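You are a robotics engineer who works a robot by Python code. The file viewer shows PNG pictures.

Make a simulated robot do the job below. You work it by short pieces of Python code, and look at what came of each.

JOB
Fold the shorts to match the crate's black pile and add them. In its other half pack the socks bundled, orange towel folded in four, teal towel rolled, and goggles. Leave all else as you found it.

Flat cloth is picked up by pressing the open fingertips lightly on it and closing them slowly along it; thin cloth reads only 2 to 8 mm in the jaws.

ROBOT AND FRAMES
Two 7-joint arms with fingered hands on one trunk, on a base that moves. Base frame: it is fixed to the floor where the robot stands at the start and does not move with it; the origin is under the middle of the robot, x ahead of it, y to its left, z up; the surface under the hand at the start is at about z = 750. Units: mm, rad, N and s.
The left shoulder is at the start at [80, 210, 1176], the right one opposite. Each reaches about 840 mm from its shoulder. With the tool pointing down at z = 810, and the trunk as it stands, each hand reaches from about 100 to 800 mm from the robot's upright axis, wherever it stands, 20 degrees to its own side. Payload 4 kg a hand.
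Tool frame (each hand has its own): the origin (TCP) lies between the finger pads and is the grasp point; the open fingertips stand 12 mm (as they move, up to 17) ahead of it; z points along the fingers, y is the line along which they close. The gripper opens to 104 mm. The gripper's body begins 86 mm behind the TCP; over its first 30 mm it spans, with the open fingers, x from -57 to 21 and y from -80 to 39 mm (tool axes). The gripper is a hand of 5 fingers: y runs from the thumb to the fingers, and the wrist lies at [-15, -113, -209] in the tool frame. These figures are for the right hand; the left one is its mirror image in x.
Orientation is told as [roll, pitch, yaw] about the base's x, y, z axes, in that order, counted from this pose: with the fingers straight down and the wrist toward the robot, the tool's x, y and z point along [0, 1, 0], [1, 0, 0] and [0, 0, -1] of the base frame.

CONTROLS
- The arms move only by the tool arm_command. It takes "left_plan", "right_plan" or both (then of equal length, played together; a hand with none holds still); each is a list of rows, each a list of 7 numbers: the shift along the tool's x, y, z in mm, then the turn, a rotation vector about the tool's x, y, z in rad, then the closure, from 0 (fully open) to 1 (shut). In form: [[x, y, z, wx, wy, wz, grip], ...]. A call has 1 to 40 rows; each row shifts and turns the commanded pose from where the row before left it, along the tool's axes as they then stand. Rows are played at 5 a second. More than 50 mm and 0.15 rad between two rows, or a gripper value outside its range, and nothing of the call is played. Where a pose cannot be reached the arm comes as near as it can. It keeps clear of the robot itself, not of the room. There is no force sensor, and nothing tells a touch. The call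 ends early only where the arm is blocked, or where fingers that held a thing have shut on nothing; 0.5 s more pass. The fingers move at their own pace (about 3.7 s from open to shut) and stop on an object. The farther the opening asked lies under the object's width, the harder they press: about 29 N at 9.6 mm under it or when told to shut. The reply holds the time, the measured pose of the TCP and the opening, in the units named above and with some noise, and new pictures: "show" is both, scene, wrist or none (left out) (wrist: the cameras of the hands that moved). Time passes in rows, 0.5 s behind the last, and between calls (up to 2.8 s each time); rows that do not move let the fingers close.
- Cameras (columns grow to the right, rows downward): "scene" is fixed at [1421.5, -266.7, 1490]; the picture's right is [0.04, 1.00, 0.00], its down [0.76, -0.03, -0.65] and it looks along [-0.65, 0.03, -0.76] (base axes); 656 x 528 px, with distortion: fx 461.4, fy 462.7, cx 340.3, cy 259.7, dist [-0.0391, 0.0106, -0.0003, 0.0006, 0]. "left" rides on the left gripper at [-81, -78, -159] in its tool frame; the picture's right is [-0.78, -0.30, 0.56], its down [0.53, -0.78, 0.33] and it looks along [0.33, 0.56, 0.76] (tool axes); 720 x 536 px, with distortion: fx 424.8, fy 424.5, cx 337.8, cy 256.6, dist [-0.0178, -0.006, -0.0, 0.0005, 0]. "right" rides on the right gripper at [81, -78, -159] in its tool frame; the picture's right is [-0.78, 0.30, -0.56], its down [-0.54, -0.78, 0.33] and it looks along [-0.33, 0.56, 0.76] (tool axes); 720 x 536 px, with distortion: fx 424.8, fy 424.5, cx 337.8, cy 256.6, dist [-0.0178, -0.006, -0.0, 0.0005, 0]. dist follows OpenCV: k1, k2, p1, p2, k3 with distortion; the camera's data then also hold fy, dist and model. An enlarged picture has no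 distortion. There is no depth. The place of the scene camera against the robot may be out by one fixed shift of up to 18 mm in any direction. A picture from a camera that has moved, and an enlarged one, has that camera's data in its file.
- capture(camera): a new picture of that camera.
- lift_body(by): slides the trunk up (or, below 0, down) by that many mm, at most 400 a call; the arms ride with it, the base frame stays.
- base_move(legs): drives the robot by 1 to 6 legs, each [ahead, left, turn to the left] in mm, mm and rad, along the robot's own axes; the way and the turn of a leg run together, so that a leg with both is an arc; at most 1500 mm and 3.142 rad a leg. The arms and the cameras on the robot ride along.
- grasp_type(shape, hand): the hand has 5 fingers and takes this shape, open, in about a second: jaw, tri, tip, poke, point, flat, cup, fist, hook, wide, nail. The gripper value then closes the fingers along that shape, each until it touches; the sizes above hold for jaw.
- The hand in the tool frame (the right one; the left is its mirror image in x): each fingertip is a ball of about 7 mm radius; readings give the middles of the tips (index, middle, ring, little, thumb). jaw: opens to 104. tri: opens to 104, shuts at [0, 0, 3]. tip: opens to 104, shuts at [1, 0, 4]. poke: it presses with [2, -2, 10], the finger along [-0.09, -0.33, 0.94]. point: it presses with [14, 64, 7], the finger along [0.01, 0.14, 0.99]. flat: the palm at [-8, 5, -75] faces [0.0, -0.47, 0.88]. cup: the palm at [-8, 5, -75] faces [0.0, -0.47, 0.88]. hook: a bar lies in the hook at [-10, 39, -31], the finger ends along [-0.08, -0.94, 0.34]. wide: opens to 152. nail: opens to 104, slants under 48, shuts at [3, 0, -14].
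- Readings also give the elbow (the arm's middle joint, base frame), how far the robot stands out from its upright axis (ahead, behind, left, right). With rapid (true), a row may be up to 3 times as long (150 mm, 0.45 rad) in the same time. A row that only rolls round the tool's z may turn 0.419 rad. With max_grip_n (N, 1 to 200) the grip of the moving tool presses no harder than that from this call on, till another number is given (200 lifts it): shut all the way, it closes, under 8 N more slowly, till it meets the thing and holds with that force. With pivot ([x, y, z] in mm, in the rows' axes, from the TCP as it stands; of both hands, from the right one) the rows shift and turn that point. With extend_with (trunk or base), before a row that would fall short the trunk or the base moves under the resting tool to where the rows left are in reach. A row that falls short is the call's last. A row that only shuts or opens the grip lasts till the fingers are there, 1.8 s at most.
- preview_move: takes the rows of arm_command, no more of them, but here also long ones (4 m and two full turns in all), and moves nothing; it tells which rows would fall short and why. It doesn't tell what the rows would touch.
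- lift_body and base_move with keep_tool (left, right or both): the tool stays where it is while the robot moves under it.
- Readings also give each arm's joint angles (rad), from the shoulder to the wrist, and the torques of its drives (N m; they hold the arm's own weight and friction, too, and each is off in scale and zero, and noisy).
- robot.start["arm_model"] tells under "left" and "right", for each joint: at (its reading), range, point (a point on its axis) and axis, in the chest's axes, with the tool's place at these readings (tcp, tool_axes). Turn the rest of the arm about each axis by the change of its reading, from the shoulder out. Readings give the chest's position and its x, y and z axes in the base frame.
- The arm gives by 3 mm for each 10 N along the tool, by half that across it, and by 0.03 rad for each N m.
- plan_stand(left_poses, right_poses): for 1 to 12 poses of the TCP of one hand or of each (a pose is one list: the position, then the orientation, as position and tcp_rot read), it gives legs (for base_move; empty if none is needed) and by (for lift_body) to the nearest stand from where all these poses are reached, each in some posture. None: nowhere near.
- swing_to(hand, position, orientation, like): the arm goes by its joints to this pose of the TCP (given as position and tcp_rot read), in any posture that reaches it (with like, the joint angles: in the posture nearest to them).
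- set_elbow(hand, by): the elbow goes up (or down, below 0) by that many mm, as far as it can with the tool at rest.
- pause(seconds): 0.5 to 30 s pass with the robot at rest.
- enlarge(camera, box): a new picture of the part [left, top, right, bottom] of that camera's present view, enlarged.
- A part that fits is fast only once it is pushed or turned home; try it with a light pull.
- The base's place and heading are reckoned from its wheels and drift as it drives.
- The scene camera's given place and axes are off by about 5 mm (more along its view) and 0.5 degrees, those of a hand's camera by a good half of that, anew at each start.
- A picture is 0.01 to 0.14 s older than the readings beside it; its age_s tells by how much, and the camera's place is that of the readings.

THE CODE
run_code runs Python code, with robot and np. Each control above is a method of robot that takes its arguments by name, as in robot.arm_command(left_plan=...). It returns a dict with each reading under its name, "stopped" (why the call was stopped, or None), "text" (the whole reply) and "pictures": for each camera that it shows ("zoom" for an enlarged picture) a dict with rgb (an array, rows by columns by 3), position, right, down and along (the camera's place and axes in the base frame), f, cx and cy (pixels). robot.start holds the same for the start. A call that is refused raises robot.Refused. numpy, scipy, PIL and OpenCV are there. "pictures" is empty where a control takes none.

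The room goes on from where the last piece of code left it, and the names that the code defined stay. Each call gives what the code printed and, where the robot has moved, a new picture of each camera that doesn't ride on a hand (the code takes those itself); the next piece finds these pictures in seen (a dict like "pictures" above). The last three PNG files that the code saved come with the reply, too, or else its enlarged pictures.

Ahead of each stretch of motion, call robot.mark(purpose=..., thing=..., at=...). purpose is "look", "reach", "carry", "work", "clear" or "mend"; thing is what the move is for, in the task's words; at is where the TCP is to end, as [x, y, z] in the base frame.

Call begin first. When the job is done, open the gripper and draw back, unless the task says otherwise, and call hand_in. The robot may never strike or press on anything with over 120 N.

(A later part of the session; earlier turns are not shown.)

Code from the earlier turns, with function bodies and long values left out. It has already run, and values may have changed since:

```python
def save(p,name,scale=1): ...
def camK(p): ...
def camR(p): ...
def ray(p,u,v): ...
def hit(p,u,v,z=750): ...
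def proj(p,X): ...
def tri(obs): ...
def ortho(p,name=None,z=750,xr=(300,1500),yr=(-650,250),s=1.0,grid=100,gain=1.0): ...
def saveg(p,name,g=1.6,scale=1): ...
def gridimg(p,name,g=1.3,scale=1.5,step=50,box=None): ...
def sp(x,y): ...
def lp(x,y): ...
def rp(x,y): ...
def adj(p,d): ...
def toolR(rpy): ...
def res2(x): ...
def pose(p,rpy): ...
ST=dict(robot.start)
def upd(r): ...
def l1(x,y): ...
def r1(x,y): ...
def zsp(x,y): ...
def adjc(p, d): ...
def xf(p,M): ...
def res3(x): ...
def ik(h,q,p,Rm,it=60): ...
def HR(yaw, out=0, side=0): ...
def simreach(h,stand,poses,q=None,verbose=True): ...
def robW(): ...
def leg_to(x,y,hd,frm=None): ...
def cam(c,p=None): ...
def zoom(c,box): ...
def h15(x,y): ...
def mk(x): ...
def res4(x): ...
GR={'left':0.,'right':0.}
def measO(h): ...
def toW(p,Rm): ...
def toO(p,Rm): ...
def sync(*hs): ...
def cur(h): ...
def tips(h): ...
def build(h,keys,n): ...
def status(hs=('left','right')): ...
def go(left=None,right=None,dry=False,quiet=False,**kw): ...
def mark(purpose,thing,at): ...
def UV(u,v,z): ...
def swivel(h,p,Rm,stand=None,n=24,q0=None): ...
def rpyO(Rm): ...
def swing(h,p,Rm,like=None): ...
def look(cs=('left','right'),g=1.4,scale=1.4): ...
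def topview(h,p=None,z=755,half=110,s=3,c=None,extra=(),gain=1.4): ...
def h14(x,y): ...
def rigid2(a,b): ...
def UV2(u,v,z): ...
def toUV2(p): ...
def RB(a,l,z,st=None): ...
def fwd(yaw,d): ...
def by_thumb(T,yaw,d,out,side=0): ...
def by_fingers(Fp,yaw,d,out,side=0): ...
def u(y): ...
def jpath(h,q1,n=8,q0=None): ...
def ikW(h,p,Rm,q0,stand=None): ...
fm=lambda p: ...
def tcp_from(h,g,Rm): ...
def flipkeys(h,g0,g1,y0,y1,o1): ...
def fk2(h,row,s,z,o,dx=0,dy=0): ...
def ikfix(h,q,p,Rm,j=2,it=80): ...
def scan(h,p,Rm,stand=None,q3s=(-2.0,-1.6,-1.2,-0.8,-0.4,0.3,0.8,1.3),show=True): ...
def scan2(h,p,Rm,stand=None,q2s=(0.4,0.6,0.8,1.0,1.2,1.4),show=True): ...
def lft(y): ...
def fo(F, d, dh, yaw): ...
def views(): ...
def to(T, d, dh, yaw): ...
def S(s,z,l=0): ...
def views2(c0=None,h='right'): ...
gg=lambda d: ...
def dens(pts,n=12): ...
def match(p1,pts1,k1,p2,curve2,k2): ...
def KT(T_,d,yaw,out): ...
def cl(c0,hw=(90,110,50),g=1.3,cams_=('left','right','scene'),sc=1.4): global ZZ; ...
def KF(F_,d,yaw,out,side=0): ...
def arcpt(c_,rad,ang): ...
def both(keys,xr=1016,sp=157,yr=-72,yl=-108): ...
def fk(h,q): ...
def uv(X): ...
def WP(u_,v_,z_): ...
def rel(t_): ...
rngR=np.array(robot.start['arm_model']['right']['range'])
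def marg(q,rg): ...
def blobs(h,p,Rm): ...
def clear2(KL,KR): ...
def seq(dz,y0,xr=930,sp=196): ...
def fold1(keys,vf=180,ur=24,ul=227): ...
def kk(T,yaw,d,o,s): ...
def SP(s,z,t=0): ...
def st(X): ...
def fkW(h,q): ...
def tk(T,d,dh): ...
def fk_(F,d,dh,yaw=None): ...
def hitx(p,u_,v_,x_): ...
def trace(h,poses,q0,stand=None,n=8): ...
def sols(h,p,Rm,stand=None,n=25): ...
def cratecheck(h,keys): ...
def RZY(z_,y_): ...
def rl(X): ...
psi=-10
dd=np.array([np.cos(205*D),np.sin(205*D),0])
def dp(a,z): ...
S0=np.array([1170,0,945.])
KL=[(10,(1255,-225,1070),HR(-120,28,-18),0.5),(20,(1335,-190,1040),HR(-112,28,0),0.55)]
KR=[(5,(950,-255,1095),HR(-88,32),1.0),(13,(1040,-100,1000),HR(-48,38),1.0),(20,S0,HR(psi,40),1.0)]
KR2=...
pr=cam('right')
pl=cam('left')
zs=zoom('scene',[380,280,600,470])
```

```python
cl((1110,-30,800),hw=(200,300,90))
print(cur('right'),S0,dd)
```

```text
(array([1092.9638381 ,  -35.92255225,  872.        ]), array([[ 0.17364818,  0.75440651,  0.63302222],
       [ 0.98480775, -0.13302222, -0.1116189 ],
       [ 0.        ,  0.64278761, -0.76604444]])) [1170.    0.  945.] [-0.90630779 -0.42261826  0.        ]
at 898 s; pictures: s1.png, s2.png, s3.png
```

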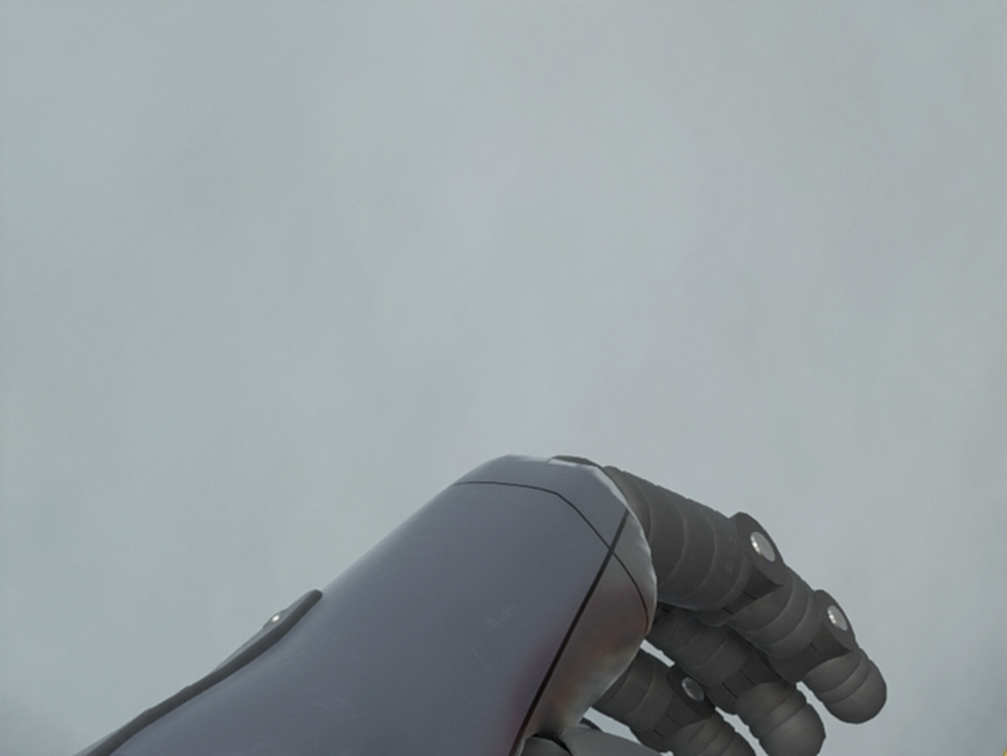

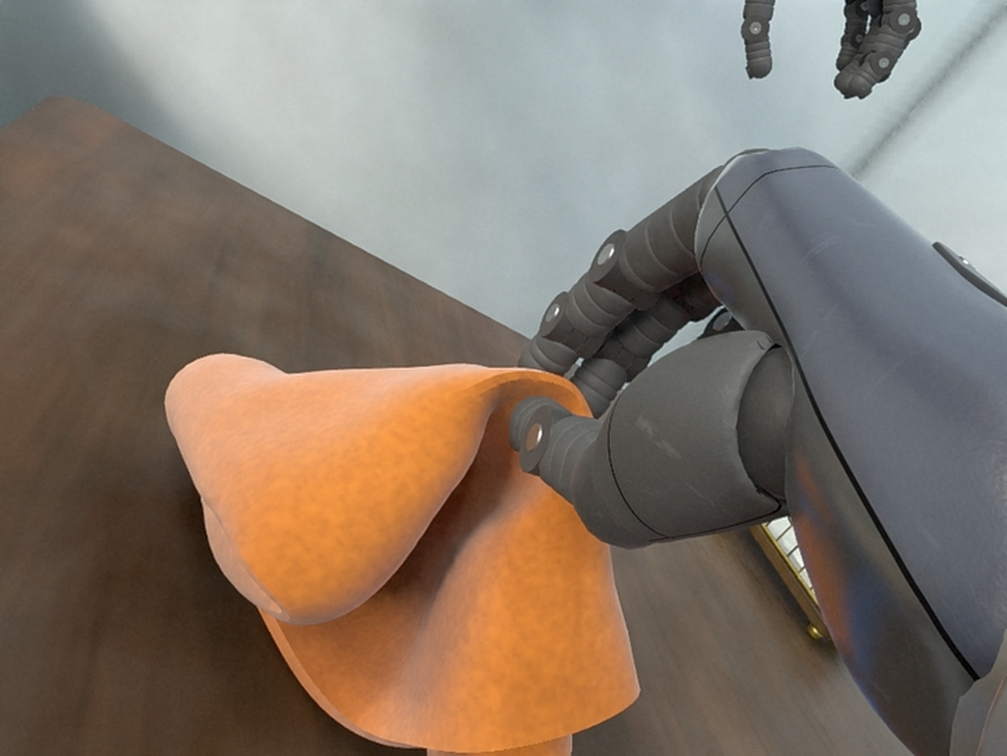

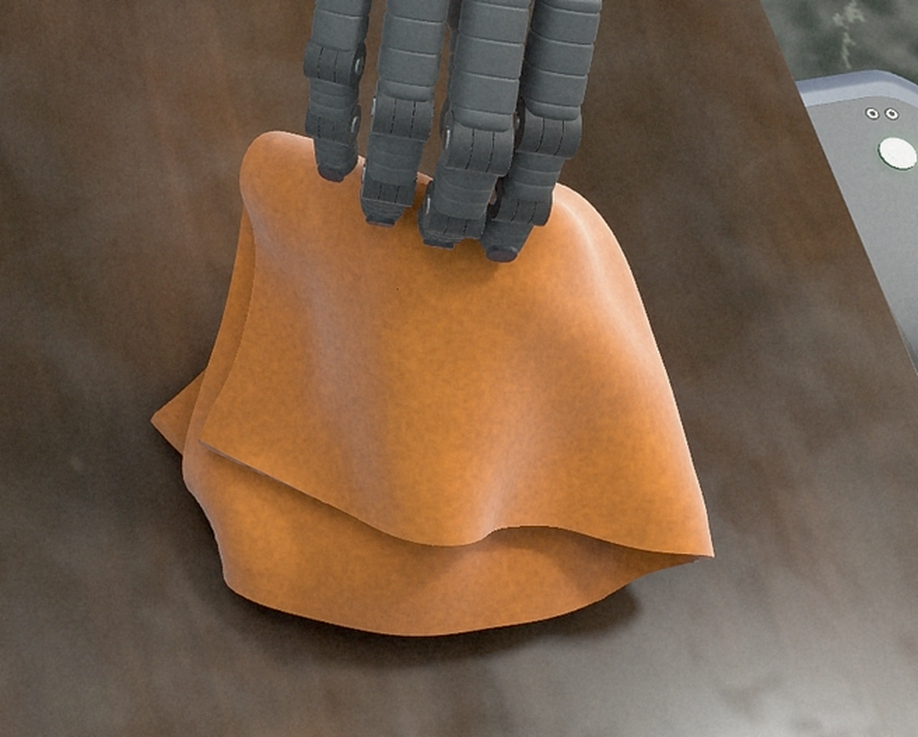

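```python
p,Rm=cur('right')
K=[(6,np.array([1020,-40,842.]),HR(-8,39),GR['right'])]
go(right=K,dry=True)
mark('carry','orange towel',[950,-40,775])
go(right=K)
cl((1070,-30,790),hw=(200,300,90),cams_=('right','scene'))
```

```text
right max step 13.2 rot 0.007
every row is in reach
right fingertips at the last pose, as now bent (base frame): [[1057.0, -26.0, 847.0], [1054.0, -42.0, 845.0], [1047.0, -59.0, 845.0], [1039.0, -73.0, 857.0], [1042.0, -28.0, 838.0]]
right model: max err 0.0 lowest elbow [ 586.   45. 1062.] last elbow [ 557.   63. 1087.] q [ 0.69  1.56 -2.12  1.69  0.72  0.4   0.66]
right at [1018.9  -39.4  842. ] off [-1.1  0.6  0. ] rot off [-0.2  0.1 -0.1] open 6.7 elbow [ 552.   64. 1085.] q [ 0.7   1.56 -2.11  1.71  0.7   0.38  0.66] tq [0.13, 9.52, 7.42, 0.97, 0.22, 1.6, 0.0]
   tips [[4.9, 11.4, 4.7], [-10.9, 10.4, 2.7], [-27.8, 5.7, 0.9], [-42.8, 7.7, -12.3], [2.5, -5.2, 1.1]] low z [838.5 839.5 838.  849.6 830.9]
t 900.0 chest z 1078.7
at 900 s; pictures: scene, s2.png, s3.png
```

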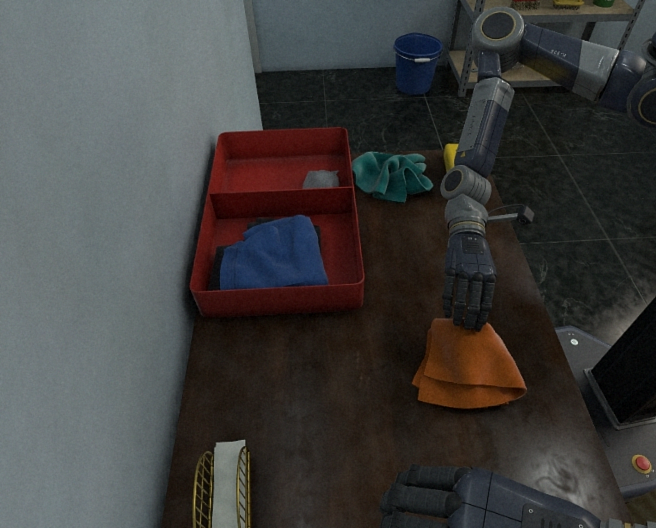

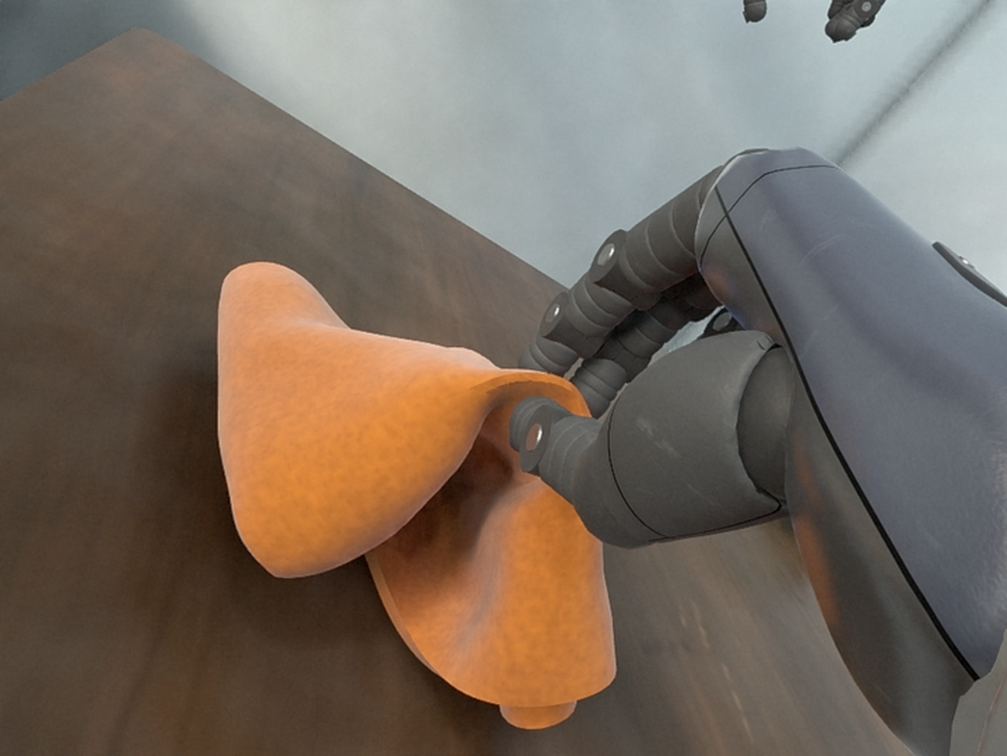

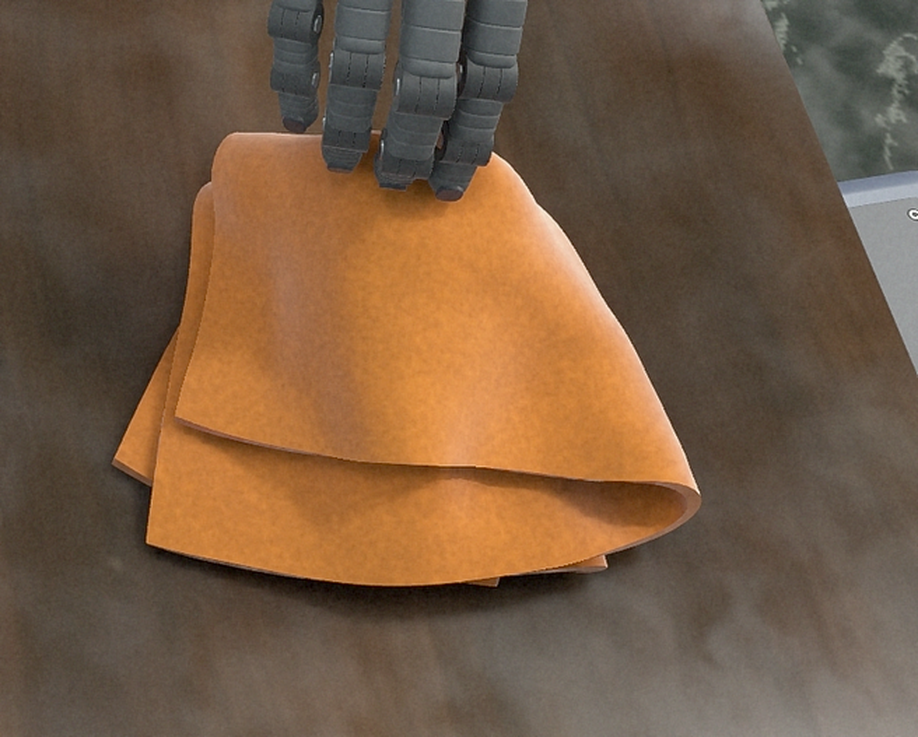

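```python
K=[(7,np.array([945,-40,812.]),HR(-8,36),GR['right'])]
go(right=K,dry=True)
go(right=K)
cl((1000,-30,780),hw=(200,300,90),cams_=('right','scene'))
```

```text
right max step 11.5 rot 0.007
every row is in reach
right fingertips at the last pose, as now bent (base frame): [[983.0, -29.0, 816.0], [979.0, -45.0, 816.0], [973.0, -61.0, 815.0], [965.0, -76.0, 827.0], [967.0, -31.0, 808.0]]
right model: max err 0.2 lowest elbow [ 552.   67. 1089.] last elbow [ 528.   88. 1106.] q [ 0.83  1.62 -2.27  1.68  0.63  0.56  0.69]
right at [944.7 -40.1 811.9] off [-0.3 -0.1 -0.1] rot off [-0.1  0.2  0.1] open 6.7 elbow [ 524.   89. 1106.] q [ 0.83  1.62 -2.26  1.69  0.61  0.55  0.7 ] tq [0.06, 9.62, 6.62, 0.7, 0.32, 1.56, 0.04]
   tips [[4.9, 11.4, 4.7], [-10.9, 10.4, 2.7], [-27.8, 5.7, 0.9], [-42.8, 7.7, -12.3], [2.2, -6.0, -0.1]] low z [807.8 808.8 807.6 819.4 801.5]
t 902.4 chest z 1078.7
at 903 s; pictures: scene, s2.png, s3.png
```

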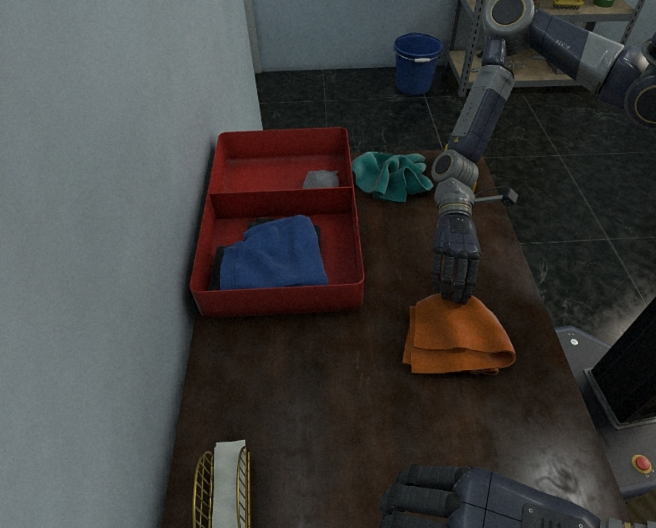

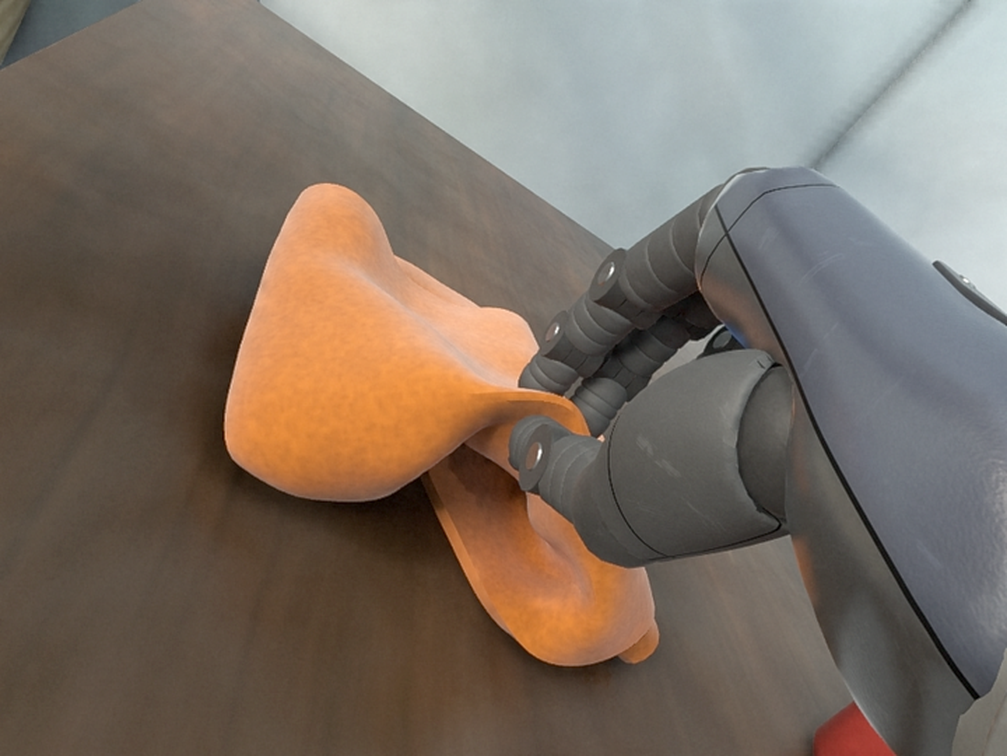

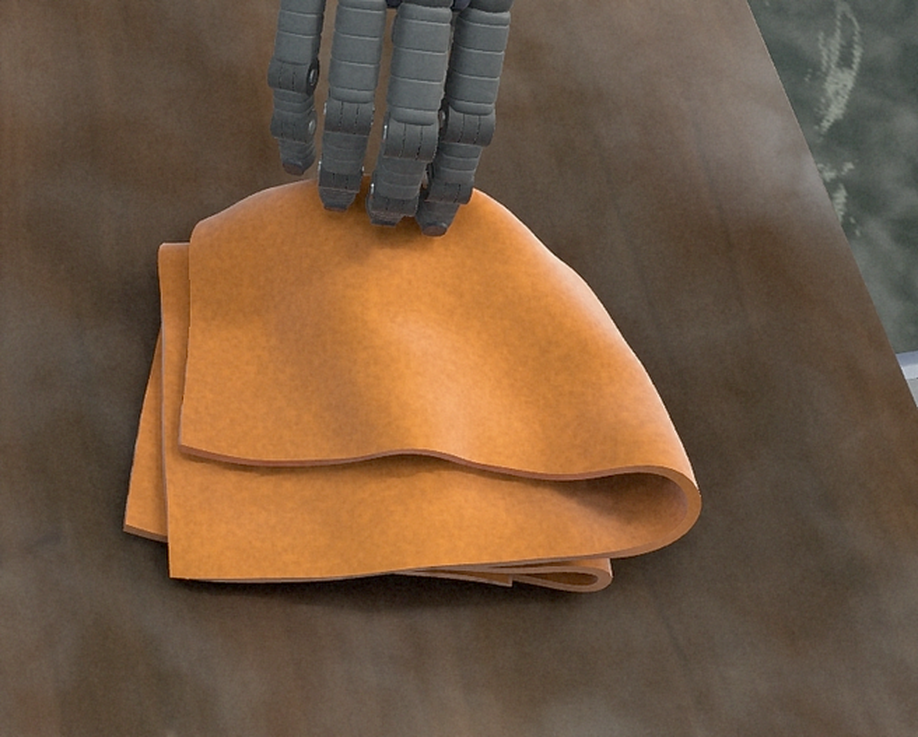

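```python
K=[(5,np.array([900,-44,790.]),HR(-8,32),GR['right']),(9,np.array([868,-46,775.]),HR(-8,26),GR['right'])]
go(right=K,dry=True)
go(right=K)
cl((930,-40,765),hw=(200,300,80),cams_=('right','scene'))
```

```text
right max step 10.6 rot 0.026
every row is in reach
right fingertips at the last pose, as now bent (base frame): [[907.0, -38.0, 777.0], [903.0, -54.0, 777.0], [896.0, -70.0, 777.0], [891.0, -84.0, 789.0], [889.0, -39.0, 771.0]]
right model: max err 0.2 lowest elbow [ 525.   91. 1108.] last elbow [ 526.   97. 1140.] q [ 0.86  1.72 -2.42  1.62  0.54  0.65  0.77]
right at [867.7 -46.7 775.3] off [-0.3 -0.7  0.3] rot off [-0.3 -0.3  0. ] open 6.6 elbow [ 514.  105. 1130.] q [ 0.9   1.69 -2.37  1.64  0.44  0.62  0.82] tq [0.95, 10.81, 5.29, 0.35, 0.34, 1.09, -0.02]
   tips [[4.9, 11.4, 4.7], [-10.9, 10.4, 2.7], [-27.8, 5.7, 0.9], [-42.8, 7.7, -12.3], [2.2, -6.0, -0.1]] low z [769.1 770.5 770.1 782.9 765.7]
t 904.8 chest z 1078.9
at 905 s; pictures: scene, s2.png, s3.png
```

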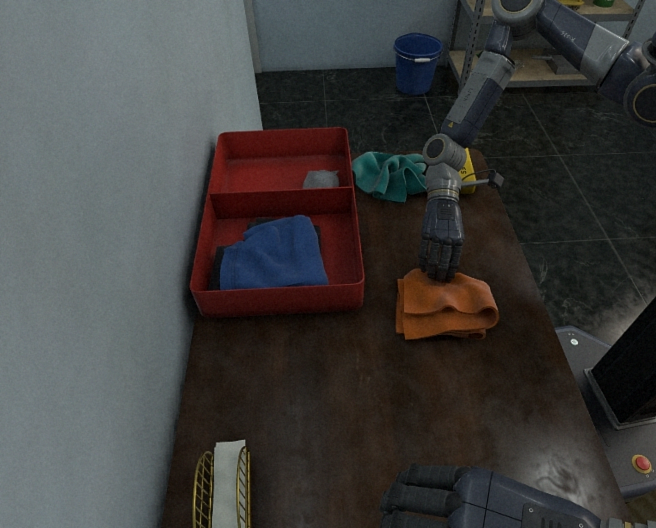

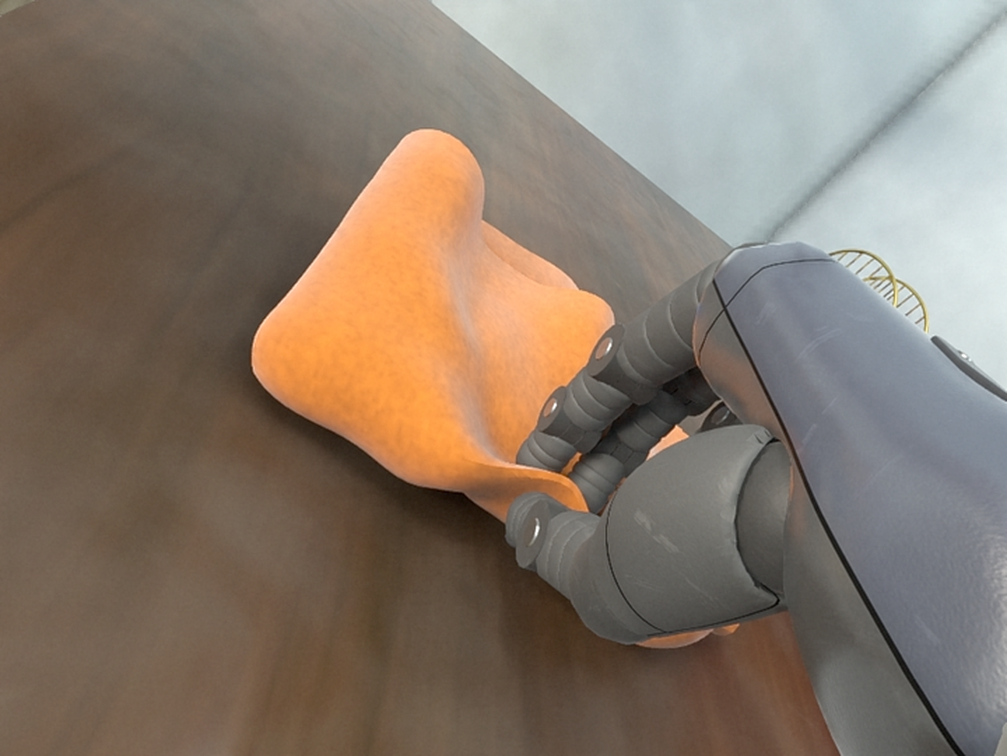

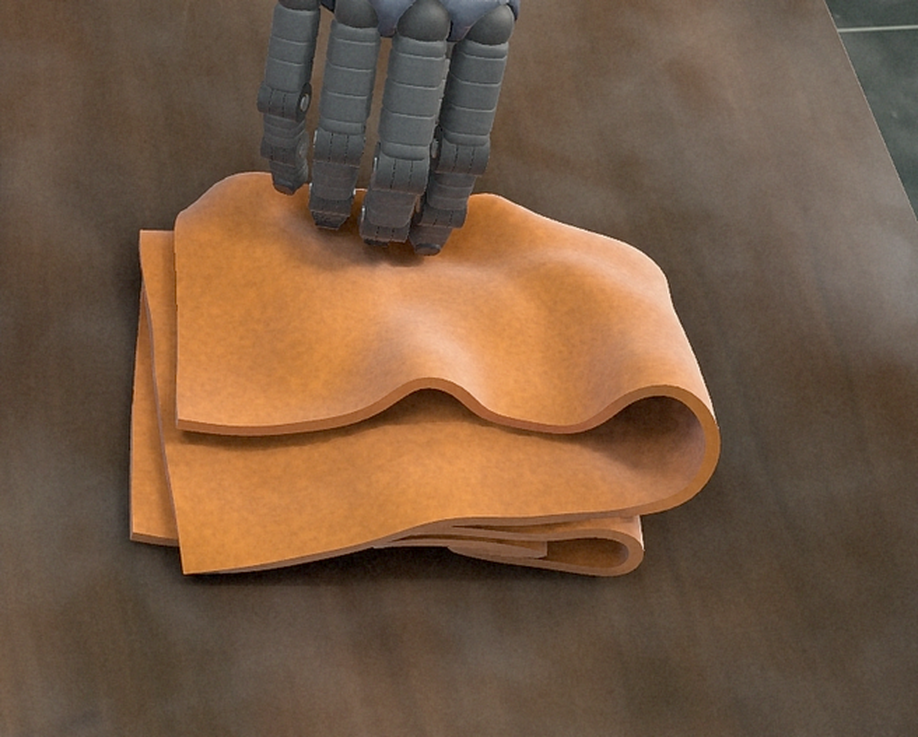

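```python
z=zoom('scene',[430,315,500,350]); saveg(z,'s1.png',1.5,1.6)
z2=zoom('scene',[390,265,460,345]); saveg(z2,'s2.png',1.5,1.4)
print(z['rgb'].shape)
Z=ZZ['scene']
for nm,(a,b,zz) in dict(c1=(180,425,768),c2=(183,572,760),c3=(133,538,755),c4=(545,550,757),topTube=(718,450,778),botTube=(642,550,758),spineL=(140,232,765),spineR=(665,275,775)).items():
    print(nm,hit(Z,a/1.4,b/1.4,zz).round())
```

```text
(527, 656, 3)
c1 [ 948. -136.  768.]
c2 [ 998. -141.  760.]
c3 [ 982. -154.  755.]
c4 [993. -25. 757.]
topTube [972.  31. 778.]
botTube [995.   6. 758.]
spineL [ 867. -138.  765.]
spineR [901.  33. 775.]
at 905 s; pictures: s1.png, s2.png
```

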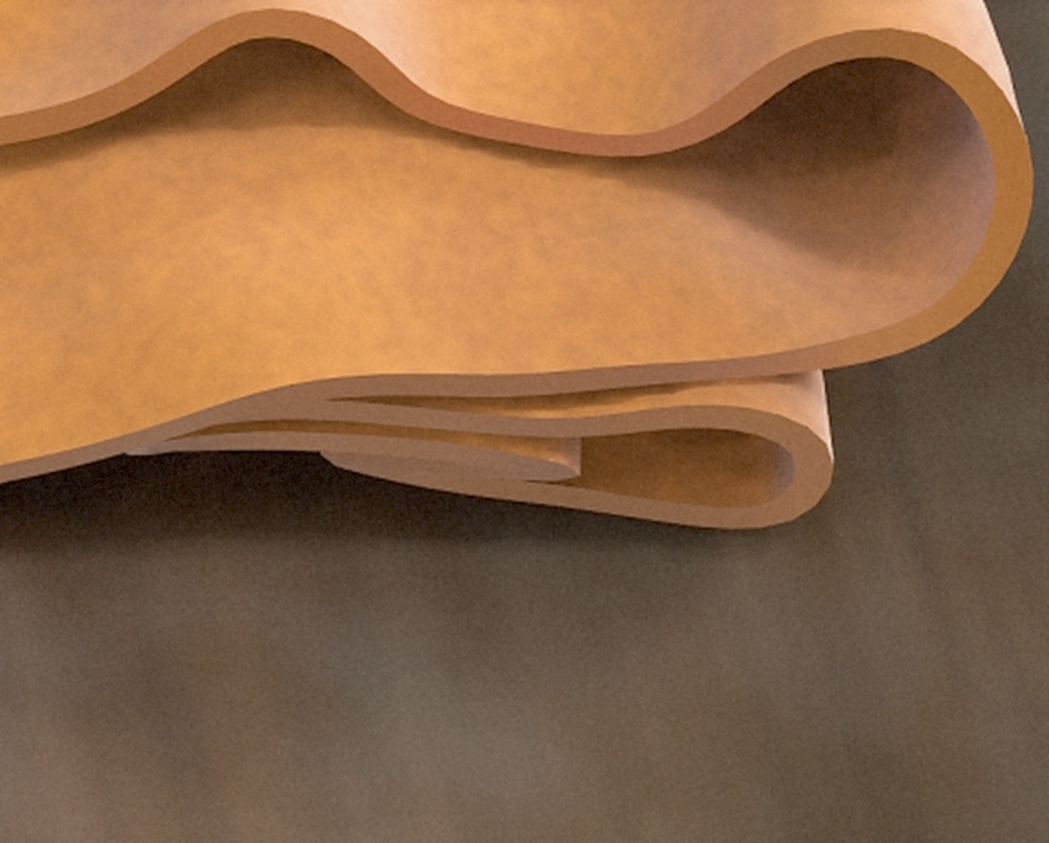

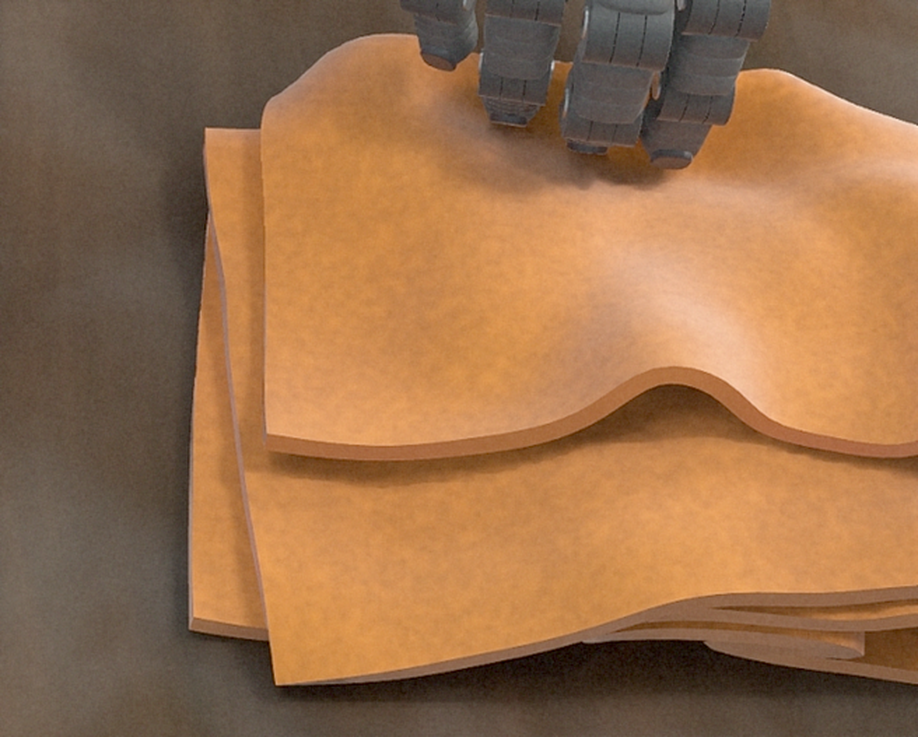

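```python
p,Rm=cur('right')
K=[(5,p+np.array([-6,0,4.]),HR(-8,26),gg(48)),(8,p+np.array([-14,2,22.]),HR(-12,22),gg(56)),(18,np.array([880,10,865.]),HR(-60,5),gg(70))]
go(right=K,dry=True)
```

```text
right max step 13.0 rot 0.089
right hand would fall short: row 18 (row 18: joint 5, 7 at its end (1 is at the shoulder); short by 11.0 mm and 0.07 rad; another posture of the arm reaches the last pose; with extend_with the robot looks for a place from which the rows are in reach)
right fingertips at the last pose, as now bent (base frame): [[914.0, 7.0, 862.0], [899.0, 1.0, 863.0], [883.0, -5.0, 865.0], [871.0, -14.0, 878.0], [902.0, 21.0, 864.0]]
right model: max err 0.2 lowest elbow [ 517.  103. 1131.] last elbow [ 524.  114. 1180.] q [ 0.88  1.89 -1.81  2.32  0.86 -0.89  1.41]
at 905 s; pictures: scene
```

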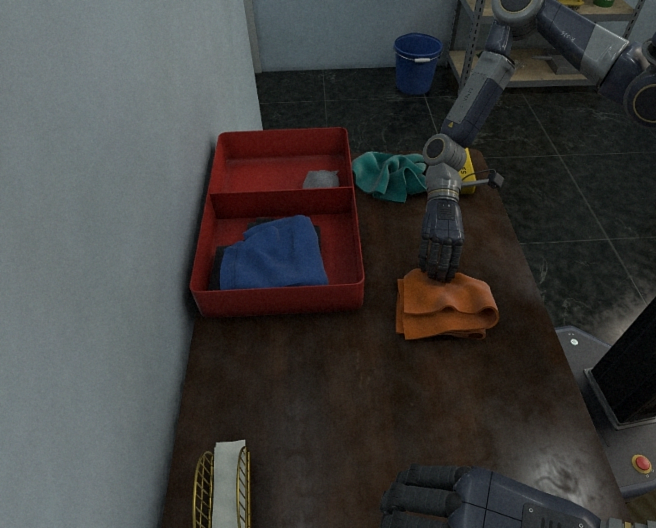

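```python
print([ (j['range']) for j in robot.start['arm_model']['right']['joints']] if 'joints' in robot.start['arm_model']['right'] else robot.start['arm_model']['right'].keys())
print(robW())
```

```text
dict_keys(['at', 'range', 'point', 'axis', 'slides', 'tcp', 'tool_axes'])
(np.float64(928.8939556527205), np.float64(410.162124990531), np.float64(-82.68503730386432), np.float64(1078.9))
at 905 s; pictures: none, as the robot has not moved
```

```python
print(rngR.round(2))
qn=np.array(ST['right_joint angles'])
for zc in (1078,1178):
  st_=(928.9,410.2,-82.7,zc)
  for yaw in (-90,-100):
    p_,R_,g_=fo((935,-10,775),60,-17,yaw)
    s=sols('right',p_,R_,st_,12)
    print(zc,yaw,[(round(m,2),q.round(2).tolist(),el.round().tolist()) for m,q,el in s[:2]])
for p_,R_ in [((605,-465,925),HR(-90,35)),((605,-400,830),HR(-90,30)),((605,-335,795),HR(-90,25))]:
    s=sols('right',np.array(p_,float),R_,None,12)
    print(p_,[(round(m,2),q.round(2).tolist(),el.round().tolist()) for m,q,el in s[:2]])
```

```text
[[-1.87  1.87]
 [-1.15  2.16]
 [-2.57  2.57]
 [ 0.03  2.57]
 [-2.86  2.86]
 [-2.01  2.01]
 [-3.    3.  ]]
1078 -90 []
1078 -100 [(np.float64(0.56), [0.95, -0.25, -1.76, 2.01, 2.13, 1.45, -2.29], [769.0, 368.0, 786.0]), (np.float64(0.29), [0.07, 0.13, -1.09, 2.01, -0.79, -1.72, 1.07], [715.0, 276.0, 780.0])]
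1178 -90 [(np.float64(0.71), [-0.51, -0.19, -0.31, 1.86, -0.85, -1.15, 1.08], [681.0, 364.0, 887.0]), (np.float64(0.71), [-1.09, -0.18, 0.18, 1.86, -0.8, -1.23, 1.15], [663.0, 335.0, 887.0])]
1178 -100 [(np.float64(0.74), [0.34, -0.21, -1.12, 1.77, 2.12, 1.23, -1.99], [729.0, 379.0, 887.0]), (np.float64(0.42), [0.82, 0.25, -1.98, 1.77, 2.44, 1.57, -1.69], [666.0, 256.0, 890.0])]
(605, -465, 925) [(np.float64(0.38), [0.58, 1.52, -1.73, 0.42, 1.87, -0.21, -0.19], [582.0, 47.0, 1067.0]), (np.float64(0.38), [0.57, 1.42, -1.25, 0.42, 1.38, -0.31, -0.17], [587.0, 49.0, 1028.0])]
(605, -400, 830) [(np.float64(0.76), [0.63, 1.0, -0.62, 0.79, 0.66, -0.52, -0.16], [603.0, 99.0, 904.0]), (np.float64(0.75), [0.78, 1.18, -1.23, 0.79, 0.85, -0.36, 0.22], [549.0, 101.0, 958.0])]
(605, -335, 795) [(np.float64(1.05), [0.71, 0.79, -0.53, 1.08, 0.52, -0.71, -0.16], [613.0, 145.0, 856.0]), (np.float64(1.05), [-0.13, 1.12, 1.39, 1.08, -0.12, -0.87, -1.21], [818.0, 52.0, 945.0])]
at 905 s; pictures: none, as the robot has not moved
```

```python
p,Rm=cur('right')
for zc in (1178,1228):
  for yaw in (-85,-92):
    st_=(928.9,410.2,-82.7,zc); dz=zc-1078
    print(zc,yaw)
    pa=p+np.array([-14,2,22.+dz])
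    ps,Rs,gs=fo((935,-12,775),60,-17,yaw)
    q=trace('right',[(pa,HR(-12,22)),(np.array([900,0,860.]),HR(-50,18)),(ps+[0,10,30],Rs),(ps,Rs),(ps+[0,-60,120],HR(yaw,30)),(np.array([800,-200,1030.]),HR(-90,35))],qn,st_)
```

```text
1178 -85
   [900.   0. 860.] err 0.1 [ 1.28  0.97 -2.1   2.17  0.18 -0.74  0.78] elbow [ 493.  219. 1019.]
   [932.  28. 800.] err 0.0 [ 1.34  0.33 -2.4   1.99 -0.63 -1.36  1.19] elbow [624. 281. 899.]
   [932.  18. 770.] err 0.0 [ 1.35  0.34 -2.4   1.89 -0.64 -1.27  1.25] elbow [621. 280. 900.]
   [932. -42. 890.] err 0.0 [ 1.32  0.17 -2.14  2.05 -0.76 -1.19  0.92] elbow [668. 300. 885.]
   [ 800. -200. 1030.] err 47.2 [ 1.83 -1.09 -1.54  2.02 -0.3  -0.59 -0.87] elbow [ 979.  295. 1008.]
1178 -92
   [900.   0. 860.] err 0.1 [ 1.28  0.97 -2.1   2.17  0.18 -0.74  0.78] elbow [ 493.  219. 1019.]
   [936.  28. 800.] err 0.0 [ 1.31  0.22 -2.37  1.94 -0.72 -1.46  1.23] elbow [652. 289. 889.]
   [936.  18. 770.] err 0.0 [ 1.32  0.24 -2.37  1.84 -0.72 -1.37  1.29] elbow [648. 288. 890.]
   [936. -42. 890.] err 0.0 [ 1.35  0.02 -2.16  1.98 -0.92 -1.25  0.94] elbow [709. 316. 879.]
   [ 800. -200. 1030.] err 45.6 [ 1.83 -1.12 -1.55  2.02 -0.29 -0.59 -0.91] elbow [1002.  290. 1049.]
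1228 -85
   [900.   0. 860.] err 0.1 [ 1.4   0.82 -2.22  2.04  0.1  -0.63  0.67] elbow [ 508.  256. 1034.]
   [932.  28. 800.] err 0.0 [ 1.44  0.33 -2.53  1.84 -0.7  -1.23  1.31] elbow [618. 289. 951.]
   [932.  18. 770.] err 0.0 [ 1.44  0.32 -2.51  1.73 -0.72 -1.14  1.37] elbow [622. 290. 949.]
   [932. -42. 890.] err 0.0 [ 1.44  0.25 -2.32  1.93 -0.82 -1.11  1.13] elbow [644. 299. 941.]
   [ 800. -200. 1030.] err 36.4 [ 1.82 -0.81 -1.52  1.96 -0.15 -0.59 -0.71] elbow [924. 303. 997.]
1228 -92
   [900.   0. 860.] err 0.1 [ 1.4   0.82 -2.22  2.04  0.1  -0.63  0.67] elbow [ 508.  256. 1034.]
   [936.  28. 800.] err 0.1 [ 1.45  0.24 -2.53  1.79 -0.76 -1.34  1.36] elbow [645. 296. 941.]
   [936.  18. 770.] err 0.0 [ 1.45  0.23 -2.5   1.68 -0.78 -1.25  1.41] elbow [648. 298. 940.]
   [936. -42. 890.] err 0.0 [ 1.48  0.12 -2.35  1.87 -0.95 -1.21  1.15] elbow [680. 310. 932.]
   [ 800. -200. 1030.] err 34.6 [ 1.84 -0.71 -1.61  1.96 -0.23 -0.63 -0.53] elbow [ 954.  296. 1026.]
at 905 s; pictures: none, as the robot has not moved
```

```python
p,Rm=cur('right')
K=[(5,p+np.array([-6,0,4.]),HR(-8,26),gg(48)),(8,p+np.array([-16,2,20.]),HR(-14,24),gg(58))]
go(right=K,dry=True)
mark('clear','orange towel',p+[-16,2,130])
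go(right=K,max_grip_n=200)
r=upd(robot.lift_body(by=110)); sync(); status()
cl((930,-55,765),hw=(200,300,80),cams_=('right','scene'))
```

```text
right max step 8.1 rot 0.037
every row is in reach
right fingertips at the last pose, as now bent (base frame): [[891.0, -38.0, 796.0], [885.0, -53.0, 796.0], [877.0, -69.0, 797.0], [871.0, -83.0, 809.0], [873.0, -37.0, 792.0]]
right model: max err 0.3 lowest elbow [ 517.  103. 1131.] last elbow [ 505.  124. 1154.] q [ 0.97  1.77 -2.34  1.74  0.49  0.52  0.85]
right at [851.  -44.3 795.2] off [-1.  -0.3  0.2] rot off [0.1 0.1 0. ] open 42.7 elbow [ 463.  169. 1073.] q [ 1.16  1.53 -2.05  1.76 -0.36  0.49  1.52] tq [-0.28, 9.59, 7.21, 1.37, 0.49, 0.29, -0.03]
   tips [[5.4, 28.9, 3.4], [-10.2, 28.2, 3.8], [-27.9, 29.1, 1.1], [-43.4, 31.1, -11.8], [-0.1, -29.8, 3.1]] low z [796.8 796.1 798.9 811.5 773.3]
t 907.8 chest z 1076.1
left at [1333.8 -190.7 1148.7] off [0. 0. 0.] rot off [0. 0. 0.] open 47.5 elbow [1436.  282. 1209.] q [ 1.11  1.66 -1.34  1.21  2.11 -0.79 -0.58] tq [0.72, 12.78, 6.16, -0.18, 0.44, 1.03, 0.02]
   tips [[-5.6, 31.1, 4.4], [11.0, 29.5, 3.6], [27.0, 30.8, 1.2], [42.8, 33.4, -11.6], [0.7, -31.8, 3.4]] low z [1152.4 1152.4 1155.2 1167.7 1123.8]
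right at [851.8 -44.2 903.8] off [0. 0. 0.] rot off [0. 0. 0.] open 42.7 elbow [ 464.  168. 1183.] q [ 1.16  1.52 -2.06  1.75 -0.36  0.49  1.51] tq [0.45, 9.56, 7.3, 2.17, 0.47, 0.16, 0.06]
   tips [[5.4, 28.9, 3.4], [-10.2, 28.2, 3.8], [-27.9, 29.1, 1.1], [-43.4, 31.1, -11.8], [-0.1, -29.8, 3.1]] low z [905.4 904.7 907.5 920.  881.9]
t 909.6 chest z 1188.4
at 910 s; pictures: scene, s2.png, s3.png
```

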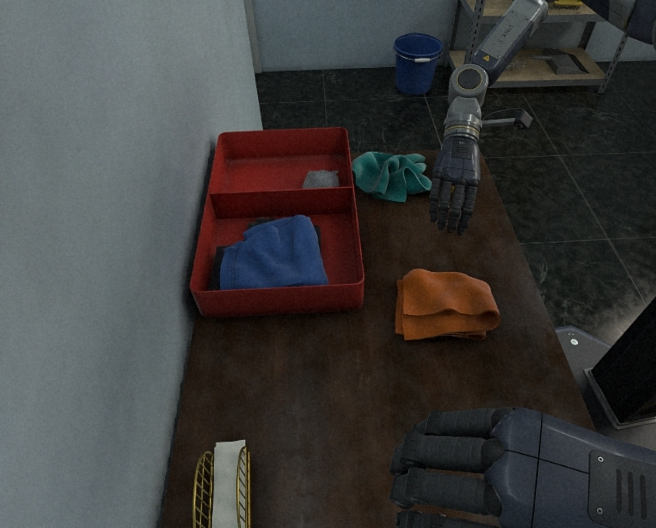

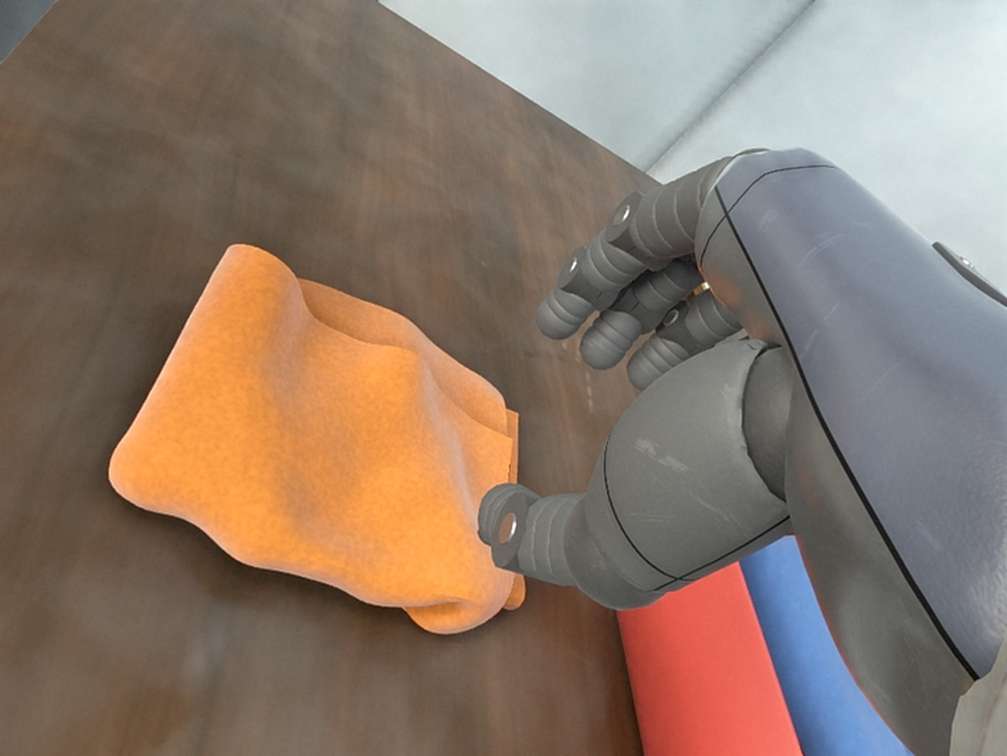

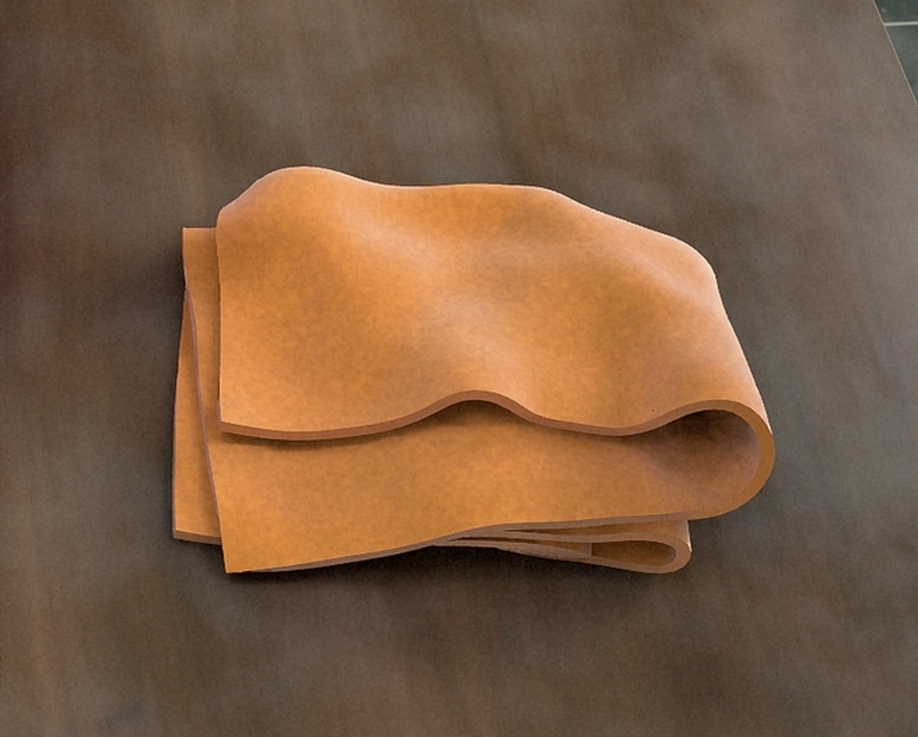

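```python
Zs,Zr=ZZ['scene'],ZZ['right']
def T2(a,b): 
    return tri((Zs,a[0]/1.4,a[1]/1.4),(Zr,b[0]/1.4,b[1]/1.4))
try:
    print('c1',T2((220,425),(512,438)))
    print('c3',T2((173,532),(518,412)))
    print('wave',T2((475,392),(413,348)))
    print('tubeTop',T2((735,405),(245,245)))
    print('apex',T2((712,268),(112,470)))
except Exception as e: print(e)
for nm,(a,b,zz) in dict(tubeOut=(775,460,782),botTube=(690,550,758),botTube2=(688,520,762),apex=(712,268,775)).items():
    print(nm,hit(Zs,a/1.4,b/1.4,zz).round())
```

```text
tri() takes 1 positional argument but 2 were given
tubeOut [981.  31. 782.]
botTube [997.   6. 758.]
botTube2 [989.   6. 762.]
apex [900.  33. 775.]
at 910 s; pictures: none, as the robot has not moved
```

```python
def T2(a,b,s=1.4): 
    X,e=tri([(Zs,a[0]/s,a[1]/s),(Zr,b[0]/s,b[1]/s)]); return X.round(),np.round(e,1)
print('c1',T2((220,425),(512,438)))
print('c3',T2((173,532),(518,412)))
print('wave',T2((475,392),(413,348)))
print('tubeTop',T2((735,405),(245,245)))
print('apex',T2((712,268),(112,470)))
print('spine bump',T2((305,168),(430,632)))
# pre-scoop posture search
for yaw in (-88,):
    ps,Rs,gs=fo((940,-10,778),66,-20,yaw)
    pp=ps+np.array([0,12,75.])
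    s=sols('right',pp,Rs,None,30)
    for m,q,el in s[:12]: print(round(m,2),q.round(2),el.round())
```

```text
c1 (array([ 953., -137.,  770.]), array([1., 1.]))
c3 (array([ 984., -155.,  757.]), array([1.4, 1.4]))
wave (array([962., -61., 797.]), array([1.5, 1.5]))
tubeTop (array([975.,  20., 804.]), array([5.3, 5.3]))
apex (array([891.,  38., 762.]), array([0.9, 0.9]))
spine bump (array([847., -91., 767.]), array([3.5, 3.5]))
0.51 [ 0.42 -0.43 -1.07  2.05 -0.95 -1.04  0.7 ] [753. 439. 920.]
0.51 [ 0.23 -0.32 -0.97  2.05  2.23  1.15 -2.36] [725. 411. 907.]
0.51 [ 0.19 -0.3  -0.95  2.05  2.23  1.16 -2.35] [722. 407. 906.]
0.51 [ 0.25 -0.33 -0.99  2.05  2.22  1.13 -2.37] [728. 414. 908.]
0.51 [-0.45 -0.17 -0.45  2.05  2.31  1.31 -2.21] [687. 359. 896.]
0.5 [ 0.5  -0.5  -1.1   2.05  2.17  0.97 -2.5 ] [771. 455. 930.]
0.36 [-1.51 -0.18  0.5   2.05 -0.75 -1.43  1.05] [661. 311. 897.]
0.32 [ 0.7  -0.73 -1.11  2.05  2.13  0.76 -2.68] [827. 489. 970.]
0.3 [-1.56 -0.18  0.55  2.05 -0.75 -1.44  1.06] [659. 308. 897.]
0.22 [ 0.12  1.32 -2.24  2.05  0.28 -1.79  2.33] [ 719.   13. 1128.]
0.21 [-1.66 -0.19  0.63  2.05 -0.74 -1.46  1.08] [657. 302. 898.]
0.2 [-1.66 -0.19  0.63  2.05 -0.74 -1.46  1.08] [657. 302. 898.]
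at 910 s; pictures: none, as the robot has not moved
```

```python
YW=-99
F=np.array([936,-7,773.])
ps,Rs,gs=fo(F,72,-17,YW)
print(ps,gs, 'thumb',ps+Rs@np.array([0,-36,3]))
K=[(7,np.array([890,-12,880.]),HR(-48,20),gg(66)),(15,ps+np.array([0,2,55.]),Rs,gs)]
go(right=K,dry=True)
```

```text
[941.62015575  28.48426689 768.38690426] 0.4423076923076923 thumb [946.9817601   62.33610445 756.97172606]
right max step 12.6 rot 0.112
every row is in reach
right fingertips at the last pose, as now bent (base frame): [[967.0, 8.0, 827.0], [951.0, 10.0, 827.0], [934.0, 13.0, 830.0], [919.0, 16.0, 843.0], [969.0, 66.0, 814.0]]
right model: max err 0.0 lowest elbow [665. 102. 979.] last elbow [665. 102. 979.] q [ 0.35  0.77 -1.92  1.92 -0.13 -1.9   1.83]
at 910 s; pictures: scene
```

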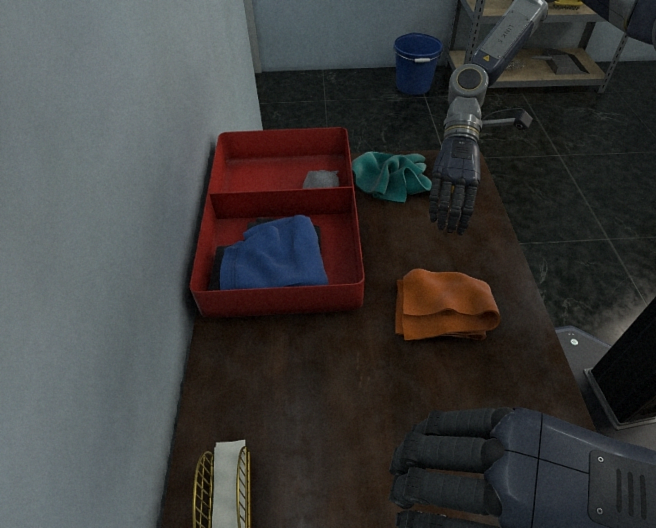

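```python
mark('reach','orange towel',ps)
go(right=K)
cl((940,10,770),hw=(200,220,70),cams_=('right','scene'))
```

```text
right at [941.6  30.3 824.3] off [-0.  -0.2  0.9] rot off [-0.5  0.1 -0.1] open 57.5 elbow [665. 107. 974.] q [ 0.35  0.75 -1.91  1.92 -0.16 -1.91  1.81] tq [0.28, 6.55, 3.53, 5.69, -0.78, -0.23, 0.04]
   tips [[5.1, 36.0, 4.1], [-11.4, 35.7, 3.9], [-27.6, 36.0, 0.4], [-42.3, 37.9, -11.5], [0.0, -36.7, 3.8]] low z [822.2 822.3 825.7 837.8 804.6]
t 913.0 chest z 1188.3
at 913 s; pictures: scene, s2.png, s3.png
```

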